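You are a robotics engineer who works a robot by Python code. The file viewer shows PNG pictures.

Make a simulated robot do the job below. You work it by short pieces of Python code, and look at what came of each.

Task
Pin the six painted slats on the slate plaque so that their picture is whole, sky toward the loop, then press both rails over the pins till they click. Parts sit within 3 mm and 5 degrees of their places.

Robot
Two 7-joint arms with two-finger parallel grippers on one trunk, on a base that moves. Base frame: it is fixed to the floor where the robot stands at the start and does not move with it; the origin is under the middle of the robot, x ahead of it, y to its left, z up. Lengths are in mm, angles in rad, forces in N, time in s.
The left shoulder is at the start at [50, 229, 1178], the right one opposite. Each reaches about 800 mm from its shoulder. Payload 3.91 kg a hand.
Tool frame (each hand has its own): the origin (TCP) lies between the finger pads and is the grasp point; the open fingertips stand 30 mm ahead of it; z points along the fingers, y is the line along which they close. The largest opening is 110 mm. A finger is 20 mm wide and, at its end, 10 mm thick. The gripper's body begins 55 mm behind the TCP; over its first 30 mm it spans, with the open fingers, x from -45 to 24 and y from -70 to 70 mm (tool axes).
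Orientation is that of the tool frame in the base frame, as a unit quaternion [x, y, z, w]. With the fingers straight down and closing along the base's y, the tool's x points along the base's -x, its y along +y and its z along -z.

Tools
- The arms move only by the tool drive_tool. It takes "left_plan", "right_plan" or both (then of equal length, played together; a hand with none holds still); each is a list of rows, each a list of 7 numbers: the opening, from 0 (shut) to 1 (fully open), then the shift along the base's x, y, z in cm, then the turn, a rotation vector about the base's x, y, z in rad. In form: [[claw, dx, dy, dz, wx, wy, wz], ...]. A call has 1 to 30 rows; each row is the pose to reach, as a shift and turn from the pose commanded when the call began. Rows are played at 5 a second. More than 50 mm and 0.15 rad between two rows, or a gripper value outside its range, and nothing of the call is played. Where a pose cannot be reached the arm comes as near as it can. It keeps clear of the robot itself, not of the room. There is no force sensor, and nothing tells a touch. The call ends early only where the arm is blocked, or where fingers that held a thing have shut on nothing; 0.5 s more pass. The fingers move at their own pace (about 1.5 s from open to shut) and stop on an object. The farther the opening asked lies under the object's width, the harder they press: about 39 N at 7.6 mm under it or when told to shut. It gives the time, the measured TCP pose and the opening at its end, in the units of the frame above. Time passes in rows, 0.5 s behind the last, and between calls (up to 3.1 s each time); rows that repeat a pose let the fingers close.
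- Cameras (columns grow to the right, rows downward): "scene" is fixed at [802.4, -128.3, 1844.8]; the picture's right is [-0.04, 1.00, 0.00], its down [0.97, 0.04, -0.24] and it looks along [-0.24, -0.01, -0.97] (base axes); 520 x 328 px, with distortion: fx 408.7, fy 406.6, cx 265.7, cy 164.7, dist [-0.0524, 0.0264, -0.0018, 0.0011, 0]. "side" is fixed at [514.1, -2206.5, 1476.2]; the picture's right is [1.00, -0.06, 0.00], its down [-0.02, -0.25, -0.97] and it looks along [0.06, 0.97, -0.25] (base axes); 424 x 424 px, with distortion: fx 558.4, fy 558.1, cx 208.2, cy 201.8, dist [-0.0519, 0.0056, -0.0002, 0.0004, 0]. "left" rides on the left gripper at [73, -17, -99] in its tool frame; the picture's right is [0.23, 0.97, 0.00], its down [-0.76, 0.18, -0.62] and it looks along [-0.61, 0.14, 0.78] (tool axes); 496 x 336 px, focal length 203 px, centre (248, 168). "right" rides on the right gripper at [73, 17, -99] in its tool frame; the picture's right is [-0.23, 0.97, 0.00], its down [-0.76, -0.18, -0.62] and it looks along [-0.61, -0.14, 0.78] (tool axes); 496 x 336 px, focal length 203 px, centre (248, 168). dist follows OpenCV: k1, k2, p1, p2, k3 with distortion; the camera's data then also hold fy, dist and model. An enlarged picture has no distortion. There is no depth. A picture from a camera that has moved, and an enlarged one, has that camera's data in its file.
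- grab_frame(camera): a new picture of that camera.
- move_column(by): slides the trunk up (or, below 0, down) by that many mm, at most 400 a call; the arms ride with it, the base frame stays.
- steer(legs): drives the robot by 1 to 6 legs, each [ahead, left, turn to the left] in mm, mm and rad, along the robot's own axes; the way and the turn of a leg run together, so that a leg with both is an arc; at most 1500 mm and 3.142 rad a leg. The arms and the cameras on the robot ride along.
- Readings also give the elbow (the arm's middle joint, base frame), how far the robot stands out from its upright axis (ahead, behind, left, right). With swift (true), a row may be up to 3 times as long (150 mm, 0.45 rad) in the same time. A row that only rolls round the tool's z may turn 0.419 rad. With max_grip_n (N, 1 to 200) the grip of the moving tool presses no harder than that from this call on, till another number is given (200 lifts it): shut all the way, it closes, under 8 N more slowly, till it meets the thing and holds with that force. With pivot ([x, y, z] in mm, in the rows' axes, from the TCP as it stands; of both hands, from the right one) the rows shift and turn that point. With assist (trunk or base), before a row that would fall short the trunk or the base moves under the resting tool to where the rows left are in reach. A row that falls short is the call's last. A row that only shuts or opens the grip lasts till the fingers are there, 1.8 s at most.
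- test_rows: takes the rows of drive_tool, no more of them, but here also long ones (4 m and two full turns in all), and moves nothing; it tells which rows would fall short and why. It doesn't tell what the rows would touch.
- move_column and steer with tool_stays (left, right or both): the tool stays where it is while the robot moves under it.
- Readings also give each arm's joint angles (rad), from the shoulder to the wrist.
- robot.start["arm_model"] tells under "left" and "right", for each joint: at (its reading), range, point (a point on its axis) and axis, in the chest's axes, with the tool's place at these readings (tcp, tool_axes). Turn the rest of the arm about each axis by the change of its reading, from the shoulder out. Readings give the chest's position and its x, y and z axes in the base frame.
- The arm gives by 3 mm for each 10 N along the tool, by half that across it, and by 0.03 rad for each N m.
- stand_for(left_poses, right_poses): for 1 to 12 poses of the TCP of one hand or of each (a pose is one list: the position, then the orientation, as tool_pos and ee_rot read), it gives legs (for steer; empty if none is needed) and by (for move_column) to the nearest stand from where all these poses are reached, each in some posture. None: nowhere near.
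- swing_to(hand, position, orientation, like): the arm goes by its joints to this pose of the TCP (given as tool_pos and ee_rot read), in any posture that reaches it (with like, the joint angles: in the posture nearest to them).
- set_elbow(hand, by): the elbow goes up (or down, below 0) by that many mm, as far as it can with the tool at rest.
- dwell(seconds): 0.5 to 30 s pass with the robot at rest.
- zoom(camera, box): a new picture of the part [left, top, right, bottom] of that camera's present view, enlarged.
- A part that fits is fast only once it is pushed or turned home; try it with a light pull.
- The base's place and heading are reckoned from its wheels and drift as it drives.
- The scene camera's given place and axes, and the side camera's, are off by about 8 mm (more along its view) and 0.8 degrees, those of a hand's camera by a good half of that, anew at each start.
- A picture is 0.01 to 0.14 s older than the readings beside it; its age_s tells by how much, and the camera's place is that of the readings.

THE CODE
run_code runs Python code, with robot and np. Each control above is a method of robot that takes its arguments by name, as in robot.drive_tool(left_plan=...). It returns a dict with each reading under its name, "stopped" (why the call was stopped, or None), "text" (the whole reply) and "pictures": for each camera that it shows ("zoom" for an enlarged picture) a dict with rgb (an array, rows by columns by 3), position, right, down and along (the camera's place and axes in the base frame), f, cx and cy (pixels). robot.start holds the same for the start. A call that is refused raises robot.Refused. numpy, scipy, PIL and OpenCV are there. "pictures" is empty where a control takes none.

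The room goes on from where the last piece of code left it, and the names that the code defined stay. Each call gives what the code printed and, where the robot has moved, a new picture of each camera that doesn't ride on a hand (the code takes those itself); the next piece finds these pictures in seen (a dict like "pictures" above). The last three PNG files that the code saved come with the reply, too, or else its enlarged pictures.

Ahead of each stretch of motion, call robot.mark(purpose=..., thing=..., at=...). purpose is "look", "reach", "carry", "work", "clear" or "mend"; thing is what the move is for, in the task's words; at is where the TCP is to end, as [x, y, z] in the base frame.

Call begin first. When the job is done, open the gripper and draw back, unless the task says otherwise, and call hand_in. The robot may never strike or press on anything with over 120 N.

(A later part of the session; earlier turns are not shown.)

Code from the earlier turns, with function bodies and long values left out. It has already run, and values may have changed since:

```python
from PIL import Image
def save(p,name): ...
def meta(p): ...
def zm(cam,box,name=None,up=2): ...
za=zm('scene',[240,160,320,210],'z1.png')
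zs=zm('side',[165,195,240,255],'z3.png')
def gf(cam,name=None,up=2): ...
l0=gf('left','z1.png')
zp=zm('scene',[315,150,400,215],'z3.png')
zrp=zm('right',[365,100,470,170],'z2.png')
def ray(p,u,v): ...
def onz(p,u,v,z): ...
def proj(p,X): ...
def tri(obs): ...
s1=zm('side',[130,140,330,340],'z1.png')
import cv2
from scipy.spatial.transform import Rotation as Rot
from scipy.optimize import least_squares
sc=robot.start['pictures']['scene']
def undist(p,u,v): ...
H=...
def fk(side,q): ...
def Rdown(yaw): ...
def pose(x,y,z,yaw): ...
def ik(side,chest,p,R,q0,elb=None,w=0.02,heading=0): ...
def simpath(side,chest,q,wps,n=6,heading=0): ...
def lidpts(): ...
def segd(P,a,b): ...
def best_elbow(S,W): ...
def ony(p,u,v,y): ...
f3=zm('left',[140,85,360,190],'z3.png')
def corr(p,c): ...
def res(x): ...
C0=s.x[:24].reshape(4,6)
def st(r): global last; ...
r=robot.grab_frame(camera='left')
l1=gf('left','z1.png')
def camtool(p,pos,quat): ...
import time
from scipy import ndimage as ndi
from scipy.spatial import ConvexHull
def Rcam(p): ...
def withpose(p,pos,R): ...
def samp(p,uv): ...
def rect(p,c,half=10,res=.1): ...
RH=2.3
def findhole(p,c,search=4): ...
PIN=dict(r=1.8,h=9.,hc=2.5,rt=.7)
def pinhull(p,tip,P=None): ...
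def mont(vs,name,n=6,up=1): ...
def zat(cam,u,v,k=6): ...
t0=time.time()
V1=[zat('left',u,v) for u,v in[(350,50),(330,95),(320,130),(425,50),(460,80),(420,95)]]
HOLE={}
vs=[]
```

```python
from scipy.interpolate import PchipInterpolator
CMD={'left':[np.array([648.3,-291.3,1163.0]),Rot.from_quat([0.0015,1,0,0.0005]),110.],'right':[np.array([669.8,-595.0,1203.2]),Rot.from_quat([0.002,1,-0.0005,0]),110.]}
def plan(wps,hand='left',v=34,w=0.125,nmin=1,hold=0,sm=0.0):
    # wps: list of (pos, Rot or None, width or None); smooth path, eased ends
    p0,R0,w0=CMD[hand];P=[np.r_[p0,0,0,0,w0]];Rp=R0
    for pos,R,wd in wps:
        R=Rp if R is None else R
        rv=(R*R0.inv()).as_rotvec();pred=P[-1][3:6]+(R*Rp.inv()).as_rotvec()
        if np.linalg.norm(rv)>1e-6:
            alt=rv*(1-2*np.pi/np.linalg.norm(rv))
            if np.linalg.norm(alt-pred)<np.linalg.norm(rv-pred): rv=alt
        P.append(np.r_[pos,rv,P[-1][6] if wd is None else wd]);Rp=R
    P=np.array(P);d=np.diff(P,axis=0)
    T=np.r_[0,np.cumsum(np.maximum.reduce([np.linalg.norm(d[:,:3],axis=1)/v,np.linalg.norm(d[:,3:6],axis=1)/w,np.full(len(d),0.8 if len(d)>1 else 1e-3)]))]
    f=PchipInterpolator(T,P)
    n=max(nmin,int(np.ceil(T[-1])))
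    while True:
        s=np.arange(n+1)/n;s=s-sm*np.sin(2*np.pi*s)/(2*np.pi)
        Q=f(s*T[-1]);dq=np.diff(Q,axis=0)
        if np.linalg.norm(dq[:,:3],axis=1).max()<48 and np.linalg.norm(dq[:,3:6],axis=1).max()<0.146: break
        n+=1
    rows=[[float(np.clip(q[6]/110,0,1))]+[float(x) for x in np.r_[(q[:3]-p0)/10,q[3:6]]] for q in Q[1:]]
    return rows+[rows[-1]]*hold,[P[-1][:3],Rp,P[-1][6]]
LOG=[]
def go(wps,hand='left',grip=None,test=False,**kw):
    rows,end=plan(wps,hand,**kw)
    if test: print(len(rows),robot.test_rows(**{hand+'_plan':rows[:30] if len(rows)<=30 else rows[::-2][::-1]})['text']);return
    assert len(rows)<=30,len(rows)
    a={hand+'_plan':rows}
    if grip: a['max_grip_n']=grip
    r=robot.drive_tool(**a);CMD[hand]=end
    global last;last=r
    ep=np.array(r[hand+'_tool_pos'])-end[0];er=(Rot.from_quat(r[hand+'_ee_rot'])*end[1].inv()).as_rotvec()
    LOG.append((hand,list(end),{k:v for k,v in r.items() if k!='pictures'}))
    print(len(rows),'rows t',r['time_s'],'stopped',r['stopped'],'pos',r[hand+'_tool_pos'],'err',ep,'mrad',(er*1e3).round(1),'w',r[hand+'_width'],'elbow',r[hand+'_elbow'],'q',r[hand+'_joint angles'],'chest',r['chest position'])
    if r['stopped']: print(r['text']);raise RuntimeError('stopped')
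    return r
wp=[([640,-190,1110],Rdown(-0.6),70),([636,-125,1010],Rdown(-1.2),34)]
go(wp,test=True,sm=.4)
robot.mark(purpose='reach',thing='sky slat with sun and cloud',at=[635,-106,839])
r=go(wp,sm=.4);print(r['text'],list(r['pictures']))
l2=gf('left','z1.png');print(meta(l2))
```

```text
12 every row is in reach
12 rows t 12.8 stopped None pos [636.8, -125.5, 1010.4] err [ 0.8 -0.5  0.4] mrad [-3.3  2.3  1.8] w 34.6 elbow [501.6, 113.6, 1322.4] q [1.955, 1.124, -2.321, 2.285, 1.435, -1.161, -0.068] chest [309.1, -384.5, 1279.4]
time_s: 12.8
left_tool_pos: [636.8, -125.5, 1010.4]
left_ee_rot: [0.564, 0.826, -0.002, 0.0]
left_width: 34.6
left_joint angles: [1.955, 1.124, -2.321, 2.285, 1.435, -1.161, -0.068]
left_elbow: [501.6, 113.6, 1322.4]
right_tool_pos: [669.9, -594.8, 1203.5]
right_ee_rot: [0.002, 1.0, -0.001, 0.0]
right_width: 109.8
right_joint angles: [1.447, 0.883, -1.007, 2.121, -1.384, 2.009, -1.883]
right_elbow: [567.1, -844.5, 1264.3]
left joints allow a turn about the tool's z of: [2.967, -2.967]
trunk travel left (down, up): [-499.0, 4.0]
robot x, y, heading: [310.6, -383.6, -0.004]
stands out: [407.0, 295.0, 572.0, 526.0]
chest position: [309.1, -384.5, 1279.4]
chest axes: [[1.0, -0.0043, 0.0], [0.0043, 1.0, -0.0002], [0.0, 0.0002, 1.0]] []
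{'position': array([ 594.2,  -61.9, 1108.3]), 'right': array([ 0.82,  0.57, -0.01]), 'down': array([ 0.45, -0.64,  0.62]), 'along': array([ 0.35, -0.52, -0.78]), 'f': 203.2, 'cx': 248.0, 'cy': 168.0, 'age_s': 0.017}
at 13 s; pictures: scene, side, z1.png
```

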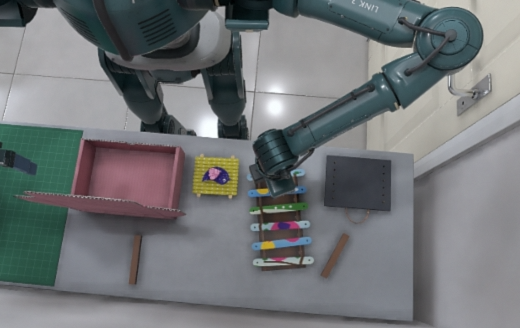

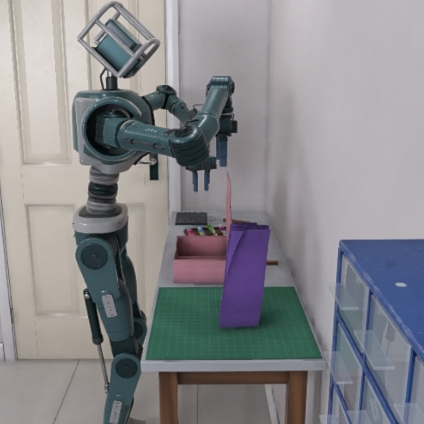

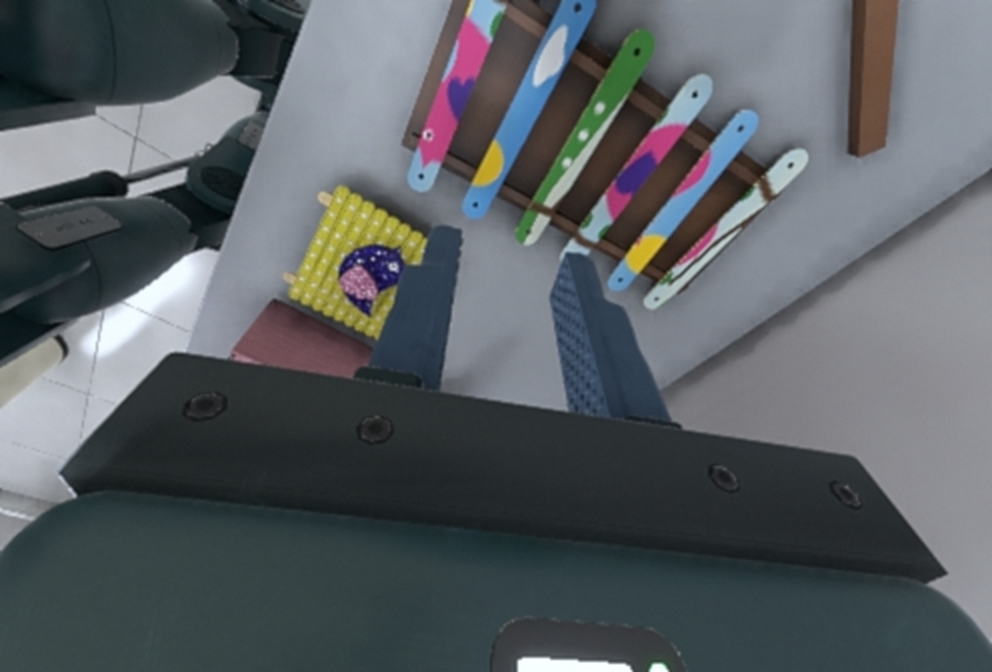

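```python
RH=2.25
def nrm(p,uv): return np.array([(uv[0]-p['cx'])/p['f'],(uv[1]-p['cy'])/p['f']])
VIEWS=[]
CT={'left':[np.array([73-6.,-17-1.6,-99+1.4]),Rot.from_quat([0,1,0,0]).inv().as_matrix()@Rcam(corr(l0,C0[2]))]}
CN={'left':[np.array([73.,-17,-99]),Rcam(dict(right=[.2265,.974,0],down=[-.762,.177,-.623],along=[-.607,.141,.782]))]}
def toolpose(V):
    # average of the TCP reading and the pose implied by the camera's reading
    h=V['hand'];Rc=Rot.from_matrix(Rcam(V['p'])@CN[h][1].T);Rr=Rot.from_quat(V['quat'])
    R=Rot.concatenate([Rc,Rr]).mean()
    return (np.array(V['pos'])+V['p']['position']-R.apply(CN[h][0]))/2,R
def camof(V,p,tp=None):
    t,R=tp or V.get('fit') or toolpose(V);c=CT[V['hand']]
    return withpose(p,t+R.apply(c[0]),R.as_matrix()@c[1])
def newview(hand='left',name=None):
    V=dict(hand=hand,p=gf(hand,name),pos=last[hand+'_tool_pos'],quat=last[hand+'_ee_rot'],w=last[hand+'_width'],cmd=list(CMD[hand]),obs={},zs=[]);VIEWS.append(V);return V
def zfor(V,X,mar=9,new=True):
    for p in V['zs']:
        q=camof(V,p);uv=proj(q,X);m=mar*q['f']/((X-q['position'])@q['along'])
        if m<uv[0]<496-m and m<uv[1]<336-m: return q
    if not new: return None
    uv=proj(camof(V,V['p']),X)
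    if not(3<uv[0]<493 and 3<uv[1]<333): return None
    p=zat(V['hand'],*uv);V['zs'].append(p);return camof(V,p)
def seeholes(V,keys,search=5,new=True,name='z2.png'):
    vs=[]
    for k in keys:
        q=zfor(V,HOLE[k],new=new,mar=search+3)
        if q is None: continue
        o=findhole(q,HOLE[k],search)
        if o is None: continue
        ok=abs(o[1]-2.2)<.15 and o[2]<.07
        print(k,o[0]-HOLE[k],round(o[1],2),round(o[2],3),'' if ok else 'REJ');vs.append(o[3])
        if ok: V['obs'][k]=nrm(q,proj(q,o[0]))
    if vs: mont(vs,name,6)
SCOBS={k:nrm(corr(za,C0[0]),proj(corr(za,C0[0]),X)) for k,X in HOLE.items()}
HOLE0=dict(HOLE);HOLE={k:X+[4.4,-3.1,0] for k,X in HOLE0.items()}
VIEWS.append(dict(hand='left',p=l1,pos=[648.4,-292.0,1163.1],quat=[0.001,1,0,0.001],w=110.1,cmd=None,obs={},zs=V1))
seeholes(VIEWS[0],list(HOLE)[:-1],new=False)
V=newview();seeholes(V,list(HOLE))
V['fz']=[zat('left',225,125),zat('left',285,140)]
mont([np.asarray(p['rgb']) for p in V['fz']],'z1.png',2,1);print([meta(p) for p in V['fz']])
```

```text
A0 [ 0.87 -0.55  0.  ] 2.2 0.005 
A1 [ 1.02 -0.01  0.  ] 2.2 0.013 
B1 [ 1.34 -0.1   0.  ] 2.19 0.009 
C0 [ 1.22 -0.77  0.  ] 2.12 0.026 
C1 [ 1.42 -0.15  0.  ] 2.18 0.028 
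D0 [ 1.5  -0.81  0.  ] 2.11 0.028 
D1 [ 1.7  -0.21  0.  ] 2.15 0.032 
E0 [ 1.69 -0.83  0.  ] 2.13 0.031 
E1 [ 1.84 -0.2   0.  ] 2.14 0.023 
F0 [ 1.97 -0.92  0.  ] 2.09 0.039 
A0 [ 1.4  -3.17  0.  ] 2.23 0.02 
B0 [ 1.76 -3.3   0.  ] 2.23 0.012 
C0 [ 1.76 -3.43  0.  ] 2.24 0.01 
C1 [ 2.21 -2.74  0.  ] 2.3 0.012 
D0 [-2.98 -4.94  0.  ] 2.19 0.101 REJ
D1 [ 2.51 -2.88  0.  ] 2.25 0.013 
E0 [ 2.25 -3.64  0.  ] 2.21 0.021 
E1 [ 2.67 -2.95  0.  ] 2.25 0.001 
F0 [ 2.5  -3.72  0.  ] 2.19 0.03 
F1 [ 3.01 -3.12  0.  ] 2.22 0.018 
[{'position': array([ 594.2,  -61.9, 1108.3]), 'right': array([ 0.82,  0.57, -0.01]), 'down': array([ 0.45, -0.64,  0.62]), 'along': array([ 0.35, -0.52, -0.78]), 'f': 1214.5, 'cx': 388.4, 'cy': 425.0, 'age_s': 0.017}, {'position': array([ 594.2,  -61.9, 1108.3]), 'right': array([ 0.82,  0.57, -0.01]), 'down': array([ 0.45, -0.64,  0.62]), 'along': array([ 0.35, -0.52, -0.78]), 'f': 1214.5, 'cx': 29.9, 'cy': 335.3, 'age_s': 0.017}]
at 13 s; pictures: z2.png, z1.png
```

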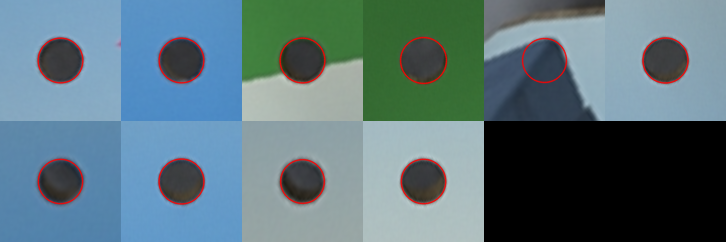

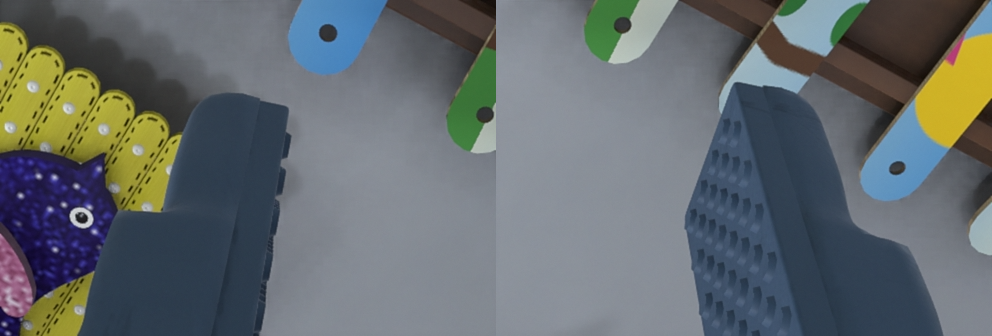

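```python
HOLE={k:X+[2,-3,0] for k,X in HOLE.items()}
def slatpose(k,flip=False):
    a,b=HOLE[k+'0'],HOLE[k+'1'];d=b-a
    return (a+b)/2,np.arctan2(d[1],d[0])-(0 if flip else np.pi)
c,yw=slatpose('B');print(c,yw)
r=go([([c[0],c[1],875],Rdown(yw),34)],sm=.5,nmin=5)
V=newview(name='z1.png');seeholes(V,['A0','A1','B0','B1','C0','C1','D0','D1','E0','E1','F0','F1'],search=4)
```

```text
[ 637.34 -109.51  813.2 ] -1.4664721636449523
5 rows t 14.2 stopped None pos [637.6, -109.4, 874.9] err [ 0.26  0.11 -0.1 ] mrad [ 4.   4.5 -1.1] w 34.6 elbow [524.1, 101.1, 1241.8] q [1.435, 1.056, -2.19, 2.04, 1.119, -0.97, -0.318] chest [307.5, -384.9, 1277.0]
A0 [31.23 -2.89  0.  ] 2.91 0.041 REJ
B0 [-0.46 -0.76  0.  ] 2.3 0.014 
B1 [-0.14  0.31  0.  ] 2.32 0.018 
C0 [-0.39 -0.99  0.  ] 2.19 0.056 
C1 [0.19 0.24 0.  ] 2.32 0.004 
D1 [0.79 0.15 0.  ] 2.3 0.005 
E0 [ 0.86 -1.25  0.  ] 2.28 0.025 
E1 [1.26 0.13 0.  ] 2.31 0.013 
F0 [ 1.43 -1.39  0.  ] 2.25 0.008
at 14 s; pictures: scene, side, z1.png, z2.png
```

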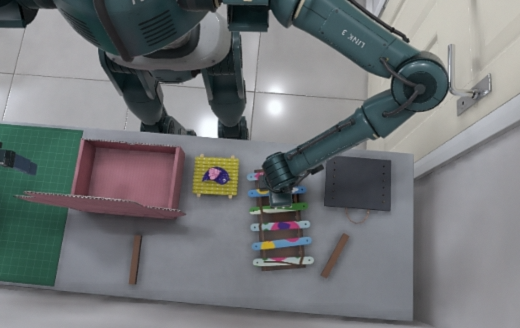

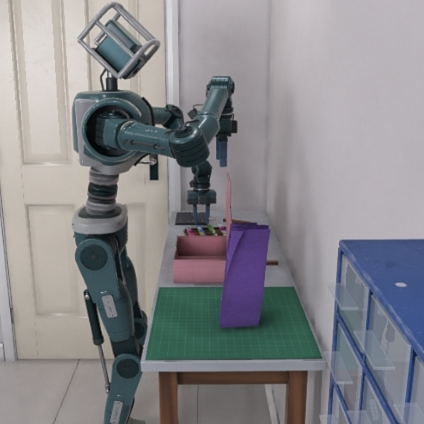

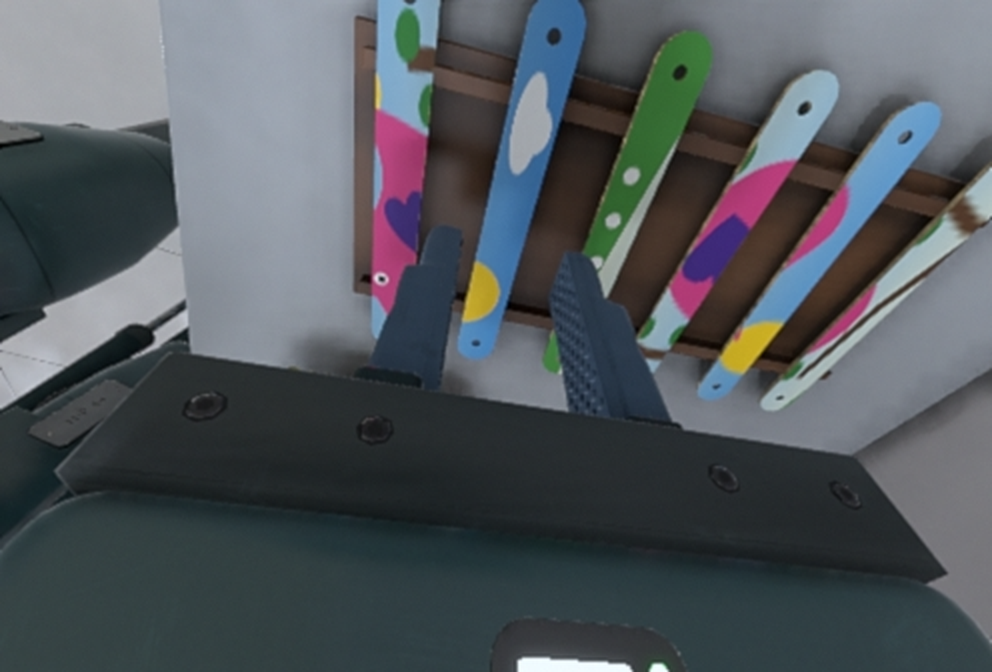

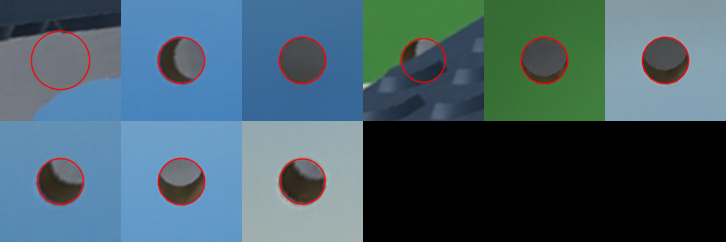

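```python
VIEWS[2]['obs'].pop('C0',None)
fz=VIEWS[1]['fz']
FING=[(1,-1,34.6,nrm(fz[0],(288.5,106))),(1,1,34.6,nrm(fz[1],(239.5,83))),(-1,1,34.6,nrm(fz[1],(189.5,222))),
(1,-1,110.1,nrm(f3,(74.5,90))),(-1,-1,110.1,nrm(f3,(75.5,147.5))),(1,1,110.1,nrm(f3,(436,165.5))),(-1,1,110.1,nrm(f3,(410.5,212.5)))]
HK=list(HOLE)
PLQ=np.array([601+6.4,106-6.1,816.,-0.055,18.8,128.])  # x,y,z tip, angle, pitch, span
def pinpos(k,PL=None):
    PL=PLQ if PL is None else PL
    s=-1 if k[0]=='L' else 1;i=int(k[1]);c,sn=np.cos(PL[3]),np.sin(PL[3]);a=(i-2.5)*PL[4];b=s*PL[5]/2
    return np.array([PL[0]+c*a-sn*b,PL[1]+sn*a+c*b,PL[2]])
SCC=C0[0].copy()
def nproj(t,R,X):
    d=R.T@(X-t);return d[:2]/d[2]
def BA(show=True):
    global PLQ,SCC
    Vs=[V for V in VIEWS if V['hand']=='left' and V['obs']];TP=[toolpose(V) for V in Vs]
    def unpack(x):
        ct=CN['left'][0]+x[:3];cR=Rot.from_rotvec(x[3:6]).as_matrix()@CN['left'][1]
        X={k:np.r_[x[22+2*i:24+2*i],x[15]] for i,k in enumerate(HK)}
        for s in'LR':
            for i in range(6): X[s+str(i)]=pinpos(s+str(i),x[16:22])
        return ct,cR,X,x[46:].reshape(-1,6)
    def res(x):
        ct,cR,X,D=unpack(x);r=[x[:3]/4,x[3:6]/.008,(x[6:9]-C0[0][:3])/10,(x[9:12]-C0[0][3:])/.01,(x[12:15]-[9.5,.5,30])/[1,.5,.2],(x[16:22]-[607,100,816,-.055,18.8,128])/[20,20,20,.1,1,2]]
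        q=corr(za,x[6:12]);Rq=Rcam(q)
        for k,n in SCOBS.items(): r.append((nproj(q['position'],Rq,X[k])-n)*1050/(.08 if k in HK else .2))
        for sx,sy,w,n in FING: r.append((nproj(ct,cR,np.array([sx*x[12],sy*(w/2+x[13]),x[14]]))-n)*145/.25)
        for V,(t,R),d in zip(Vs,TP,D):
            Rt=(Rot.from_rotvec(d[3:])*R).as_matrix();tc=t+d[:3]+Rt@ct;r+=[d[:3]/.45,d[3:]/.002]
            for k,n in V['obs'].items(): r.append((nproj(tc,Rt@cR,X[k])-n)*np.linalg.norm(X[k]-tc)/(.07 if k in HK else .12))
        for k in'ABCDEF': r.append([(np.linalg.norm(X[k+'0']-X[k+'1'])-x[21])/.05])
        return np.concatenate(r)
    x0=np.r_[CT['left'][0]-CN['left'][0],Rot.from_matrix(CT['left'][1]@CN['left'][1].T).as_rotvec(),SCC,9.5,.5,30,HOLE['A0'][2],PLQ,np.concatenate([HOLE[k][:2] for k in HK]),np.zeros(6*len(Vs))]
    s=least_squares(res,x0,x_scale='jac');s=least_squares(res,s.x,x_scale='jac',loss='soft_l1',f_scale=2)
    ct,cR,X,D=unpack(s.x);sd=np.sqrt(np.diag(np.linalg.inv(s.jac.T@s.jac)))
    CT['left']=[ct,cR];PLQ=s.x[16:22].copy();SCC=s.x[6:12].copy()
    for k in HK: HOLE[k]=X[k]
    for V,(t,R),d in zip(Vs,TP,D): V['fit']=(t+d[:3],Rot.from_rotvec(d[3:])*R)
    if show:
        print('rms',np.sqrt(np.mean(s.fun**2)).round(2),'max',abs(s.fun).max().round(1),'cam',ct,sd[:3],'rot mrad',s.x[3:6]*1e3,sd[3:6]*1e3,'fing',s.x[12:15],'zslat %.2f %.2f'%(s.x[15],sd[15]));print('PLQ',PLQ*[1,1,1,1e3,1,1],sd[16:22]*[1,1,1,1e3,1,1])
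        print((D*[1,1,1,1e3,1e3,1e3])[-4:])
BA()
for k in'ABCDEF': print(k,slatpose(k))
t,R=VIEWS[-1]['fit'];print(t,(R*CMD['left'][1].inv()).as_rotvec()*1e3,R.inv().apply(np.array([HOLE['B0'],HOLE['B1']])-t))
```

```text
rms 0.41 max 2.1 cam [ 68.4  -18.9  -97.19] [0.36 0.28 0.6 ] rot mrad [ 4.68 -9.7   9.54] [1.26 1.28 2.07] fing [ 9.49  0.77 30.  ] zslat 814.16 0.71
PLQ [607.   100.   816.   -55.    18.8  127.99] [ 20.    20.    20.   100.     1.     0.23]
[[ 0.28 -0.17 -0.22  0.28  0.34 -1.21]
 [-0.23  0.28  0.16 -0.04 -0.79  0.3 ]
 [-0.05 -0.1   0.05 -0.65  1.16  0.23]]
A (array([ 592.37, -112.58,  814.16]), np.float64(-1.4539038155899044))
B (array([ 636.11, -108.2 ,  814.16]), np.float64(-1.4713027563081258))
C (array([ 679.94, -103.83,  814.16]), np.float64(-1.4536192681774585))
D (array([723.71, -99.43, 814.16]), np.float64(-1.4886452988145518))
E (array([767.49, -95.06, 814.16]), np.float64(-1.4364135915666385))
F (array([811.23, -90.68, 814.16]), np.float64(-1.5059430785082457))
[ 637.41 -109.23  874.34] [ 2.29  5.5  -0.83] [[-63.01  -1.12  60.  ]
 [ 64.98  -0.61  60.37]]
at 14 s; pictures: none, as the robot has not moved
```

```python
def go(wps,hand='left',grip=None,test=False,then=None,pre=None,**kw):
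    # pre: opening set before the path; then: opening set at its end
    head=[]
    if pre is not None:
        old=CMD[hand][2];CMD[hand][2]=pre;head=[[pre/110,0,0,0,0,0,0]]
    rows,end=plan(wps,hand,**kw);rows=head+rows
    if then is not None: rows=rows+[[then/110]+rows[-1][1:]];end[2]=then
    if test:
        if pre is not None: CMD[hand][2]=old
        print(len(rows),robot.test_rows(**{hand+'_plan':rows if len(rows)<=30 else rows[::-2][::-1]})['text']);return
    assert len(rows)<=30,len(rows)
    a={hand+'_plan':rows}
    if grip: a['max_grip_n']=grip
    r=robot.drive_tool(**a);CMD[hand]=end
    global last;last=r
    ep=np.array(r[hand+'_tool_pos'])-end[0];er=(Rot.from_quat(r[hand+'_ee_rot'])*end[1].inv()).as_rotvec()
    LOG.append((hand,list(end),{k:v for k,v in r.items() if k!='pictures'}))
    print(len(rows),'rows t',r['time_s'],'stopped',r['stopped'],'pos',r[hand+'_tool_pos'],'err',ep,'mrad',(er*1e3).round(1),'w',r[hand+'_width'],'elbow',r[hand+'_elbow'],'q',r[hand+'_joint angles'],'chest',r['chest position'])
    if r['stopped']: print(r['text']);raise RuntimeError('stopped')
    return r
c,yw=slatpose('B')
r=go([([c[0],c[1],840.5],Rdown(yw),34)],sm=.5,nmin=3,then=0,grip=15)
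V=newview(name='z1.png');seeholes(V,['B1','C0','C1','D0','D1','E0','E1','F0'],search=3)
g=zm('left',[205,85,300,150],'z3.png')
```

```text
4 rows t 16.6 stopped None pos [636.7, -108.0, 840.2] err [ 0.59  0.2  -0.3 ] mrad [ 1.6 -4.2 -3.3] w 17.1 elbow [530.1, 97.7, 1219.6] q [1.286, 1.021, -2.128, 1.95, 1.04, -0.923, -0.314] chest [308.8, -385.6, 1279.9]
B1 [1.04 0.1  0.  ] 2.3 0.007 
C0 [-3.19  1.36  0.  ] 2.39 0.151 REJ
C1 [0.04 0.04 0.  ] 2.29 0.015 
D0 [-0.04  0.4   0.  ] 2.23 0.023 
D1 [-0.05  0.04  0.  ] 2.28 0.014 
E0 [-0.11  0.37  0.  ] 2.25 0.042 
F0 [-0.1   0.36  0.  ] 2.2 0.038
at 17 s; pictures: scene, side, z1.png, z2.png, z3.png
```

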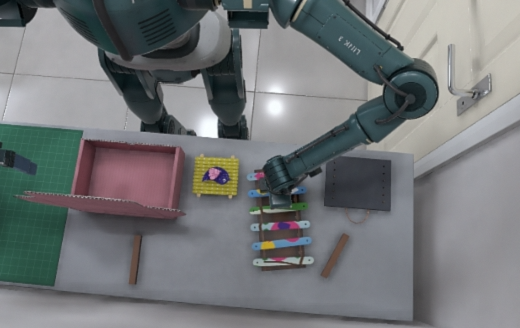

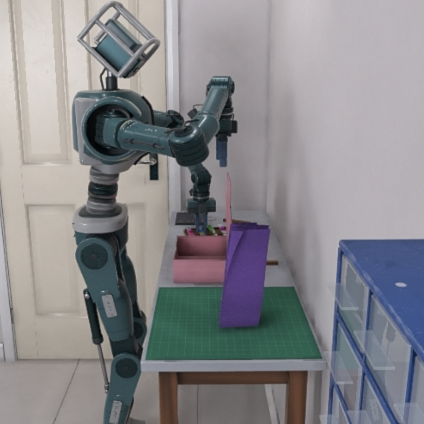

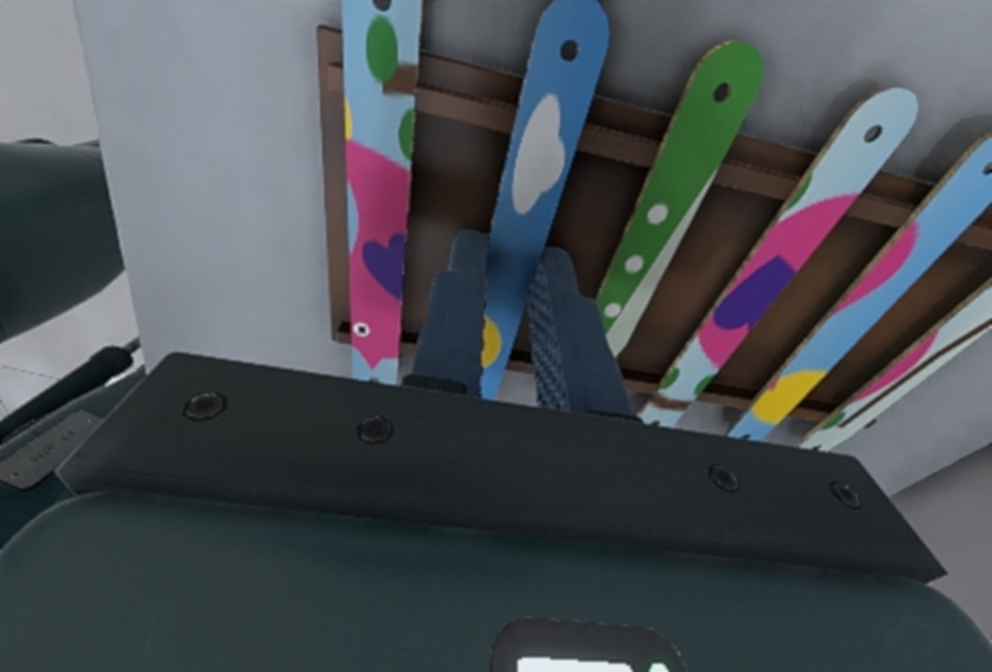

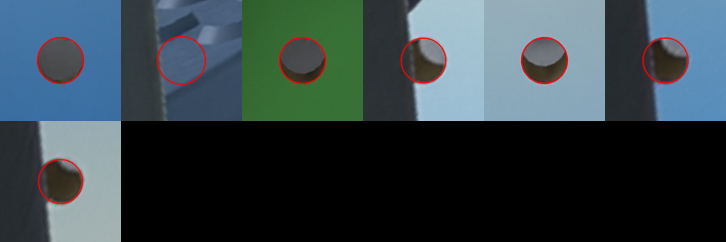

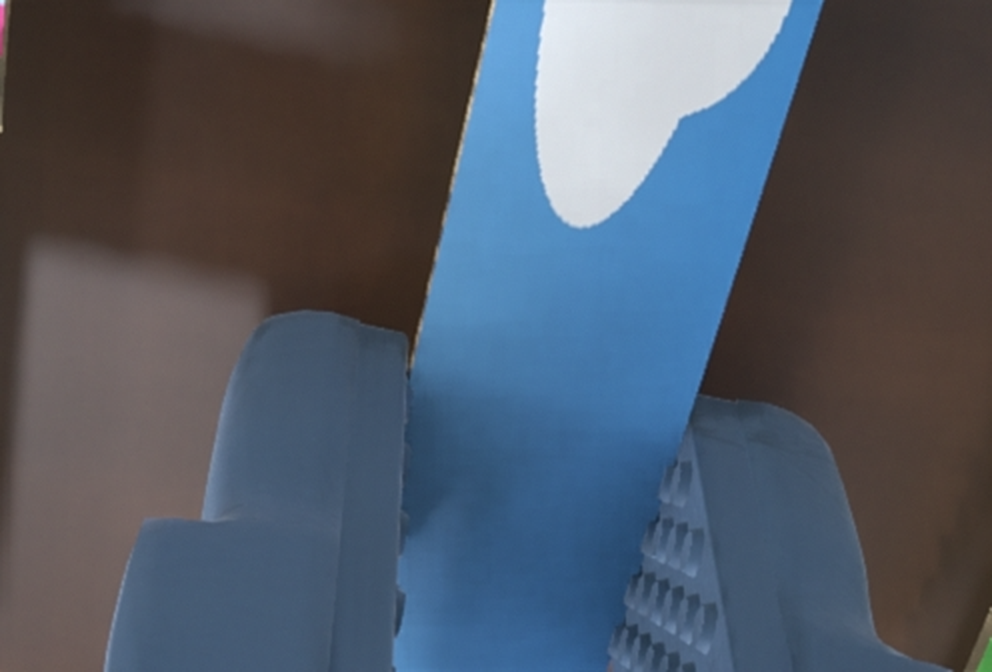

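```python
for k in('B1','D0','E0','F0'): V['obs'].pop(k,None)
BA()
def tcam(p,hand='left'): return withpose(p,*CT[hand])
def inhand(zt=26.2,name='z3.png'):
    zs_=[tcam(zat('left',*proj(tcam(l0),[x,0,zt]),k=5)) for x in(60,38,10)]
    o=findhole(zs_[0],[64,0,zt],3);h=o[0];E={1:[],-1:[]}
    for x in np.arange(13,64,1.):
        q=min(zs_,key=lambda p:abs(proj(p,[x,0,zt])[1]-168))
        for s in(1,-1):
            yy=h[1]*x/64+s*np.arange(7.6,10.4,.02)
            pr=np.mean([samp(q,proj(q,np.stack([0*yy+x+d,yy,0*yy+zt],1)[None]))[0] for d in(-.3,0,.3)],axis=0)
            dd=np.linalg.norm(pr-pr[10:25].mean(0),axis=1);dd[:25]=0;w=np.where(dd>25)[0]
            if len(w):
                m=np.where(dd>dd[w[0]:w[0]+12].max()/2)[0][0];E[s].append((x,yy[m]))
    F={}
    for s in E:
        e=np.array(E[s]);f=least_squares(lambda a:a[0]+a[1]*e[:,0]-e[:,1],[np.median(e[:,1]),0],loss='cauchy',f_scale=.04);F[s]=f.x
        print('edge',s,'y0 %.2f slope %.1f mrad'%(f.x[0],f.x[1]*1e3),'mad %.3f'%np.median(abs(f.fun)),len(e))
    mid=(F[1]+F[-1])/2;wd=F[1]-F[-1]
    print('hole',h,'r %.2f'%o[1],'mid y0 %.2f y64 %.2f slope %.1f'%(mid[0],mid[0]+64*mid[1],mid[1]*1e3),'width0 %.2f width64 %.2f'%(wd[0],wd[0]+64*wd[1]))
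    if name: mont([np.asarray(p['rgb']) for p in zs_[:2]],name,2)
    return dict(h=h,mid=mid,wd=wd,zs=zs_,zt=zt)
t,R=V['fit'];zt=R.inv().apply(slatpose('B')[0]-t)[2];print('zt',zt,R.inv().apply(HOLE['B1']-t))
IH=inhand(zt,None)
def slot(i): return (pinpos('L%d'%i)+pinpos('R%d'%i))/2,PLQ[3]-np.pi/2
c2,y2=slot(5);print(c2,y2)
robot.mark(purpose='carry',thing='sky slat with sun and cloud',at=[c2[0],c2[1],840])
p0=CMD['left'][0]
r=go([(p0+[0,3,25],None,0),((p0+c2)/2*[1,1,0]+[0,0,890],Rdown((yw+y2)/2),0),([c2[0],c2[1],868],Rdown(y2),0)],sm=.6,v=28)
V=newview(name='z1.png');IH=inhand(zt)
```

```text
rms 0.4 max 2.1 cam [ 68.4  -18.92 -97.2 ] [0.35 0.27 0.59] rot mrad [ 4.57 -9.66  9.55] [1.23 1.27 2.05] fing [ 9.49  0.77 30.  ] zslat 814.07 0.66
PLQ [607.   100.   816.   -55.    18.8  128.02] [ 20.   20.   20.  100.    1.    0.2]
[[ 0.29 -0.19 -0.21  0.17  0.27 -1.25]
 [-0.2   0.3   0.13 -0.07 -0.72  0.28]
 [-0.   -0.07 -0.01 -0.68  1.27  0.21]
 [-0.09 -0.02  0.08  0.12 -0.28  0.03]]
zt 25.480588258684488 [63.89 -1.06 25.68]
edge 1 y0 9.02 slope -2.2 mrad mad 0.008 51
edge -1 y0 -9.07 slope -0.9 mrad mad 0.015 51
hole [63.85 -0.15 25.48] r 2.29 mid y0 -0.03 y64 -0.12 slope -1.5 width0 18.10 width64 18.02
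[653.93  97.42 816.  ] -1.6257963267948965
9 rows t 18.9 stopped None pos [653.2, 97.3, 867.7] err [-0.73 -0.12 -0.3 ] mrad [-1.4  1.5  2.6] w 17.1 elbow [433.8, 146.6, 1256.4] q [1.431, 1.381, -2.159, 1.63, 1.487, -0.852, -1.328] chest [308.8, -384.9, 1277.8]
edge 1 y0 9.00 slope -2.1 mrad mad 0.006 51
edge -1 y0 -9.01 slope -2.1 mrad mad 0.007 51
hole [63.85 -0.16 25.48] r 2.28 mid y0 -0.00 y64 -0.14 slope -2.1 width0 18.00 width64 18.01
at 19 s; pictures: scene, side, z1.png, z3.png
```

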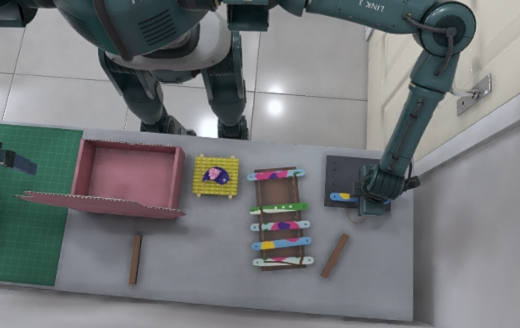

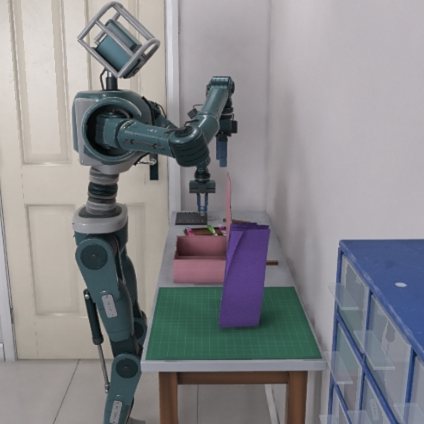

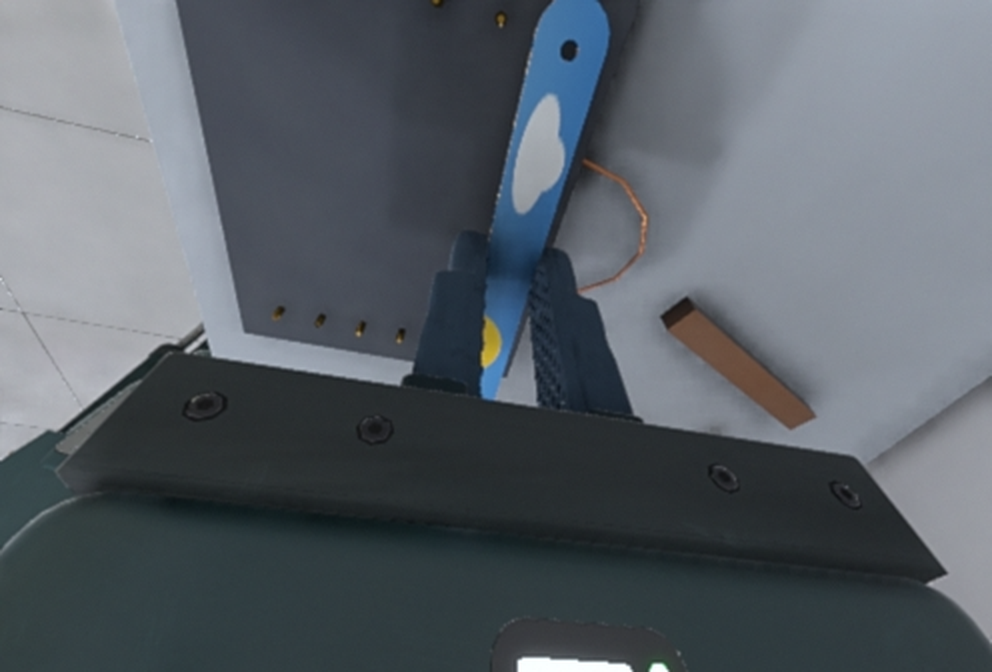

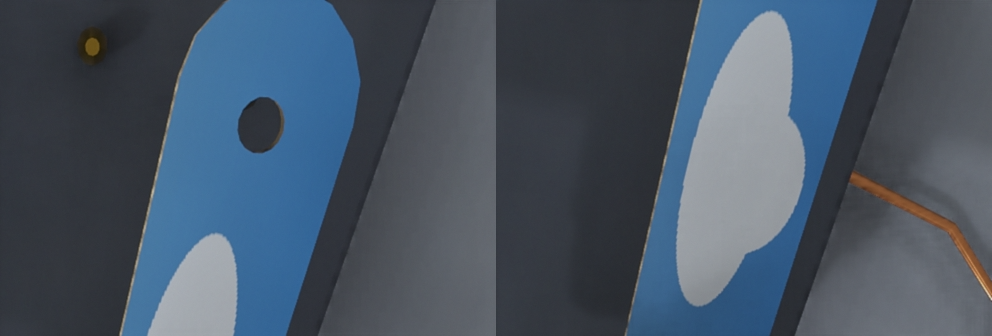

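```python
def pincrop(q,tip,half=7,n=240,draw=True):
    uv=proj(q,tip-[0,0,3]);s=half*q['f']/((tip-q['position'])@q['along'])
    a=(np.arange(n)+.5)/n*2*s-s;gu,gv=np.meshgrid(a+uv[0],a+uv[1])
    im=np.clip(samp(q,np.stack([gu,gv],-1))*1.6,0,255).astype(np.uint8).copy()
    if draw:
        f=lambda P:(((P-uv+s)/(2*s)*n-.5)*16).astype(np.int32)
        cv2.polylines(im,[f(pinhull(q,tip))],True,(255,0,0),1,cv2.LINE_AA,4)
        th=np.linspace(0,2*np.pi,24);cv2.polylines(im,[f(proj(q,tip+PIN['rt']*np.stack([np.cos(th),np.sin(th),0*th],1)))],True,(0,255,255),1,cv2.LINE_AA,4)
    return im
vs=[]
for k in['L0','L1','L2','L3','R4']:
    q=zfor(V,pinpos(k));vs.append(pincrop(q,pinpos(k),draw=False))
vs.append(pincrop(corr(zrp,C0[3]),np.array([557.7,172.58,816.03]),draw=False))
vs.append(pincrop(corr(zs,C0[1]),np.array([550.72,44.9,816.28])))
vs.append(pincrop(corr(zp,C0[0]),np.array([550.72,44.9,816.28])))
mont(vs,'z1.png',4)
g=zm('left',[320,140,415,220],'z2.png')
g=zm('scene',[315,165,402,220],'z3.png')
```

```text
at 19 s; pictures: z1.png, z2.png, z3.png
```

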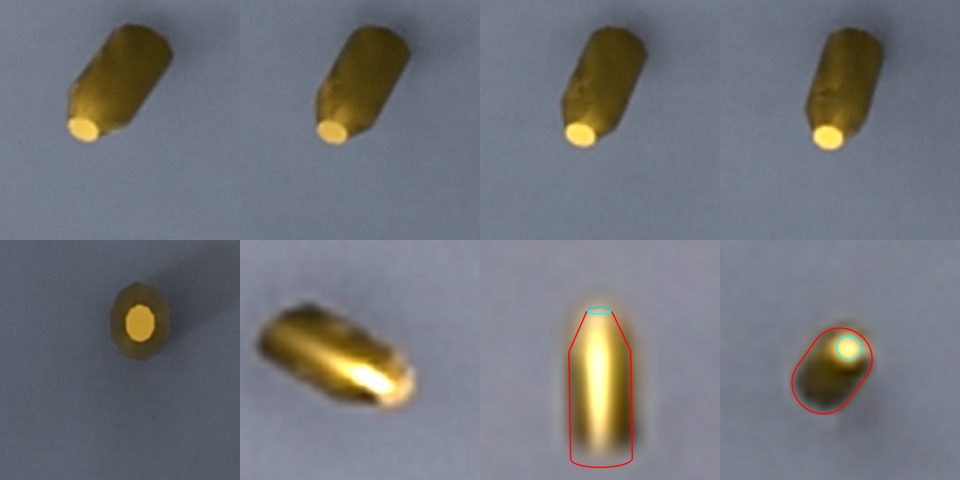

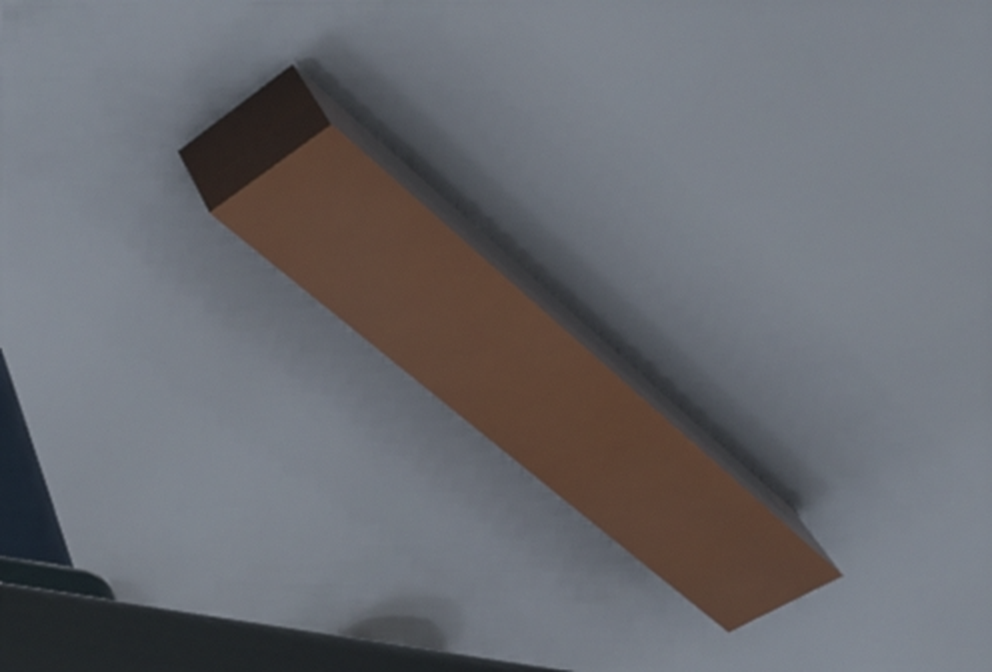

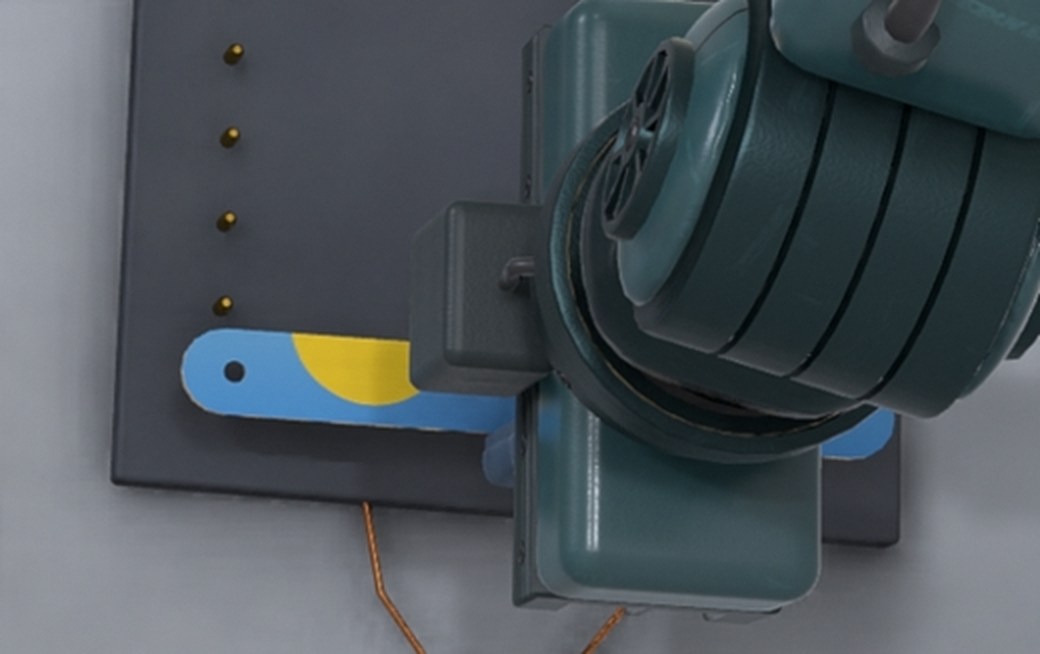

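```python
PIN=dict(r=1.7,h=8.,hc=2.,rt=.85)
def findpin(q,c,search=4):
    res=.04;half=search+2;im=rect(q,c,half,res);m=np.clip(im[...,0]-.75*im[...,2],0,None)
    a=np.arange(-40,41)*res;d=np.hypot(*np.meshgrid(a,a));K=(d<.85)/np.sum(d<.85)-((d>=.85)&(d<1.25))/np.sum((d>=.85)&(d<1.25))
    S=cv2.filter2D(m,-1,K.astype(np.float32));n=50;S[:n]=0;S[-n:]=0;S[:,:n]=0;S[:,-n:]=0
    i,j=np.unravel_index(S.argmax(),S.shape)
    return c+[i*res-half,j*res-half,0],S.max()
def seepins(V,keys,search=4,name='z2.png',new=True,mar=4):
    vs=[]
    for k in keys:
        q=zfor(V,pinpos(k),mar=mar,new=new)
        if q is None: continue
        c,s=findpin(q,pinpos(k),search);print(k,c-pinpos(k),round(float(s)),'' if s>14 else 'REJ');vs.append(pincrop(q,c,n=160))
        if s>14: V['obs'][k]=nrm(q,proj(q,c))
    if vs and name: mont(vs,name,6)
seepins(V,['L0','L1','L2','L3','R4'])
vs=[]
PK=[s+str(i) for s in'LR' for i in range(6)]
for k in PK:
    q=corr(zp,SCC);c,s=findpin(q,pinpos(k));print(k,c-pinpos(k),round(float(s)));SCOBS[k]=nrm(q,proj(q,c));vs.append(pincrop(q,c,n=160))
mont(vs,'z1.png',6)
BA()
```

```text
L0 [-0.6   1.48  0.  ] 54 
L1 [-0.44  1.36  0.  ] 50 
L2 [-0.28  1.28  0.  ] 66 
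L3 [-0.12  1.16  0.  ] 72 
R4 [0.88 1.96 0.  ] 55 
L0 [-0.24  2.08  0.  ] 38
L1 [-0.24  2.04  0.  ] 44
L2 [-0.28  1.96  0.  ] 43
L3 [-0.32  1.84  0.  ] 47
L4 [-0.32  1.8   0.  ] 47
L5 [-0.36  1.68  0.  ] 50
R0 [0.52 2.12 0.  ] 34
R1 [0.44 2.04 0.  ] 37
R2 [0.4  1.92 0.  ] 36
R3 [0.4  1.88 0.  ] 34
R4 [0.36 1.76 0.  ] 37
R5 [0.36 1.72 0.  ] 36
rms 0.37 max 2.1 cam [ 68.41 -18.92 -97.2 ] [0.35 0.24 0.59] rot mrad [ 4.42 -9.63  9.77] [1.16 1.27 1.63] fing [ 9.49  0.77 30.  ] zslat 814.00 0.63
PLQ [607.39 101.93 816.99 -60.82  18.79 128.07] [0.39 0.43 0.73 1.75 0.04 0.17]
[[-0.18  0.36  0.16 -0.06 -0.69 -0.03]
 [ 0.04  0.02 -0.03 -0.68  1.37 -0.12]
 [-0.04  0.06  0.06  0.13 -0.19 -0.19]
 [-0.09 -0.2  -0.1  -0.12 -0.47  0.94]]
at 19 s; pictures: z2.png, z1.png
```

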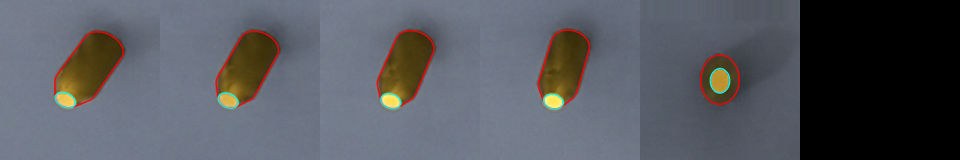

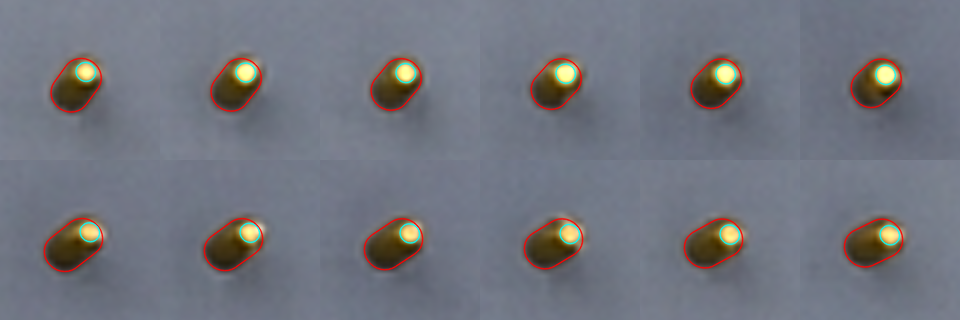

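```python
TH=2.2
def holes_t(IH):
    h=IH['h'];d=np.array([1,IH['mid'][1],0]);return np.array([h-PLQ[5]*d/np.linalg.norm(d),h])
def target(i,IH,zbot):
    c,y=slot(i);R=Rdown(y+IH['mid'][1]);t=c-R.apply(holes_t(IH).mean(0));t[2]=zbot+TH+IH['zt'];return t,R
def check(i,V,IH,name='z3.png'):
    t,R=V['fit'];hw=t+R.apply(holes_t(IH));e=hw-[pinpos('L%d'%i),pinpos('R%d'%i)]
    print('hole top - pin tip: L',e[0],'R',e[1],'fit-cmd',t-CMD['left'][0],(R*CMD['left'][1].inv()).as_rotvec()*1e3)
    uv=proj(corr(sc,SCC),hw[0]);q=corr(zat('scene',uv[0]+22,uv[1]),SCC);o=findhole(q,hw[0],2)
    if o: print('scene L',o[0]-pinpos('L%d'%i),round(o[1],2),round(o[2],3))
    mont([np.asarray(q['rgb']),np.asarray(zat('left',278,28)['rgb'])],name,2)
    return e
check(5,V,IH,'z1.png')
t,R=target(5,IH,819);print(t)
r=go([(t,R,0)],nmin=3,sm=.6)
V=newview();seepins(V,['L0','L1','L2','L3','R4'],search=2.5,mar=2.2);BA();e=check(5,V,IH)
```

```text
hole top - pin tip: L [ 0.45 -1.77 25.2 ] R [-1.16 -1.69 24.96] fit-cmd [ 0.07  0.16 -0.45] [-1.8   1.11  4.66]
scene L [ 0.38 -1.75 25.2 ] 2.18 0.027
[654.33  99.26 846.68]
3 rows t 19.9 stopped None pos [655.4, 99.2, 845.0] err [ 1.07 -0.06 -1.68] mrad [-1.4  1.5  2.1] w 17.1 elbow [445.0, 140.6, 1245.3] q [1.307, 1.335, -2.087, 1.566, 1.494, -0.799, -1.349] chest [308.6, -384.8, 1278.3]
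L0 [1.06 0.06 0.  ] 45 
L1 [1.06 0.1  0.  ] 42 
L2 [1.02 0.06 0.  ] 64 
L3 [1.02 0.06 0.  ] 70 
R4 [ 1.02 -0.14  0.  ] 47 
rms 0.38 max 2.2 cam [ 68.42 -18.84 -97.2 ] [0.35 0.23 0.59] rot mrad [ 4.51 -9.62 10.72] [1.12 1.27 1.55] fing [ 9.49  0.77 30.  ] zslat 813.99 0.62
PLQ [607.74 101.94 816.92 -61.98  18.8  128.06] [0.35 0.39 0.65 1.62 0.03 0.15]
[[ 0.14  0.   -0.04 -0.67  1.27 -0.29]
 [ 0.05  0.04  0.07  0.13 -0.19 -0.37]
 [ 0.22 -0.25 -0.15 -0.1  -0.78  0.74]
 [-0.64  0.1   0.09 -0.08  0.23  0.14]]
hole top - pin tip: L [ 0.2  -0.2   2.84] R [-0.38 -0.17  2.68] fit-cmd [ 0.31 -0.2  -1.51] [-1.16  1.98  3.37]
scene L [ 0.01 -0.3   2.84] 2.14 0.033
at 20 s; pictures: scene, side, z1.png, z2.png, z3.png
```

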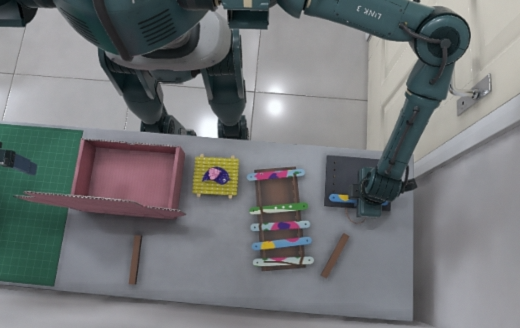

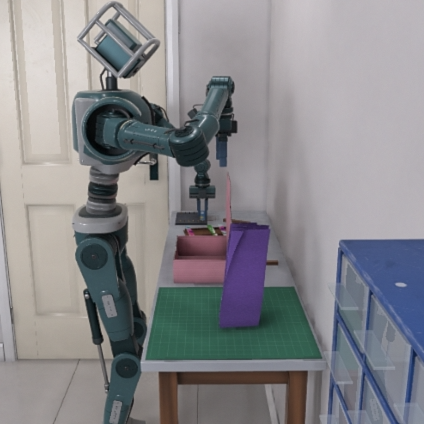

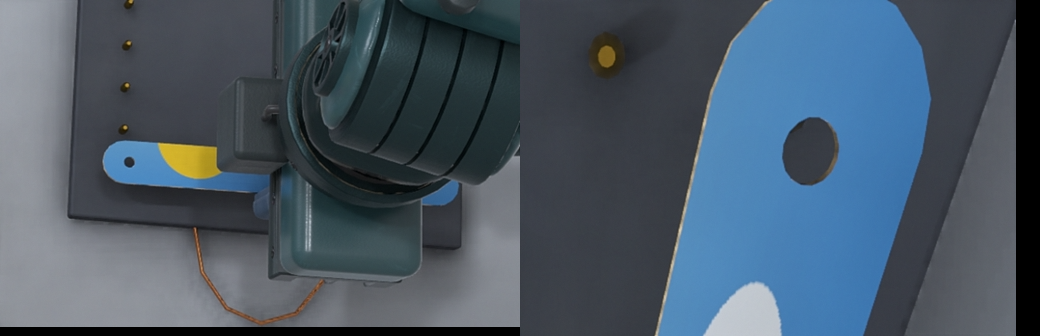

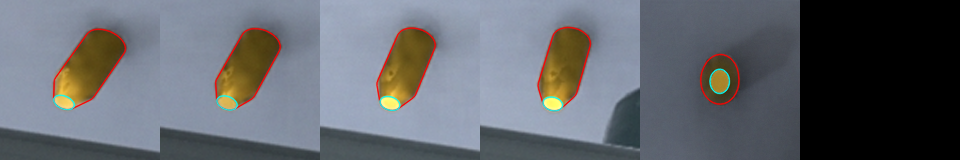

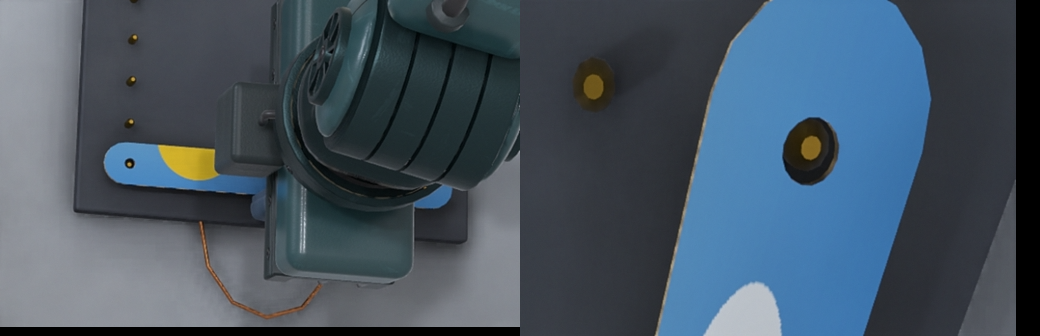

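```python
def nudge(e,dz,g=1.0,span=128):
    p,R,w=CMD['left'];m=e.mean(0);dy=(e[0][0]-e[1][0])/span
    return p+[-g*m[0],-g*m[1],dz],Rot.from_rotvec([0,0,-g*dy])*R
t,R=nudge(e,-5.3,.7)
r=go([(t,R,0)],nmin=2,then=27)
V=newview(name='z1.png');seepins(V,['L0','L1','L2','R4','R5'],search=1.5,mar=2.2);BA()
def seated(i,V,name='z3.png'):
    zt_=PLQ[2]-8+TH
    q=zfor(V,pinpos('R%d'%i),mar=5);o=findhole(q,np.r_[pinpos('R%d'%i)[:2],zt_],1)
    if o: print('R hole',o[0]-pinpos('R%d'%i),round(o[1],3),round(o[2],3))
    a=zat('side',192,222);uv=proj(corr(sc,SCC),slot(i)[0]);b=zat('scene',*uv)
    mont([np.asarray(a['rgb'])[60:300],np.asarray(b['rgb'])[40:280,:424]],name,1,2)
seated(5,V)
```

```text
3 rows t 20.7 stopped None pos [655.8, 100.0, 841.5] err [1.41 0.61 0.12] mrad [-1.4  1.5  2.4] w 27.4 elbow [449.1, 139.2, 1245.4] q [1.295, 1.325, -2.091, 1.552, 1.499, -0.785, -1.356] chest [308.7, -384.9, 1278.2]
L0 [0.46 1.5  0.  ] 41 
L1 [0.42 1.5  0.  ] 28 
L2 [0.46 1.5  0.  ] 23 
R4 [ 0.54 -0.02  0.  ] 45 
R5 [ 0.7  -0.02  0.  ] 79 
rms 0.47 max 2.3 cam [ 68.48 -18.82 -97.18] [0.35 0.22 0.59] rot mrad [  4.59 -10.03  10.87] [1.1  1.26 1.46] fing [ 9.5   0.77 30.  ] zslat 814.01 0.62
PLQ [607.82 101.97 816.64 -62.74  18.82 128.05] [0.29 0.37 0.63 1.52 0.03 0.15]
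[[ 0.09  0.01  0.1   0.15 -0.25 -0.61]
 [ 0.3  -0.26 -0.4   0.19 -0.92 -0.27]
 [-0.55  0.09 -0.17  0.28  0.12 -0.87]
 [-0.17  0.08  0.53 -1.82  0.49  4.66]]
R hole [-0.12  0.33 -5.8 ] 2.357 0.042
at 21 s; pictures: scene, side, z1.png, z2.png, z3.png
```

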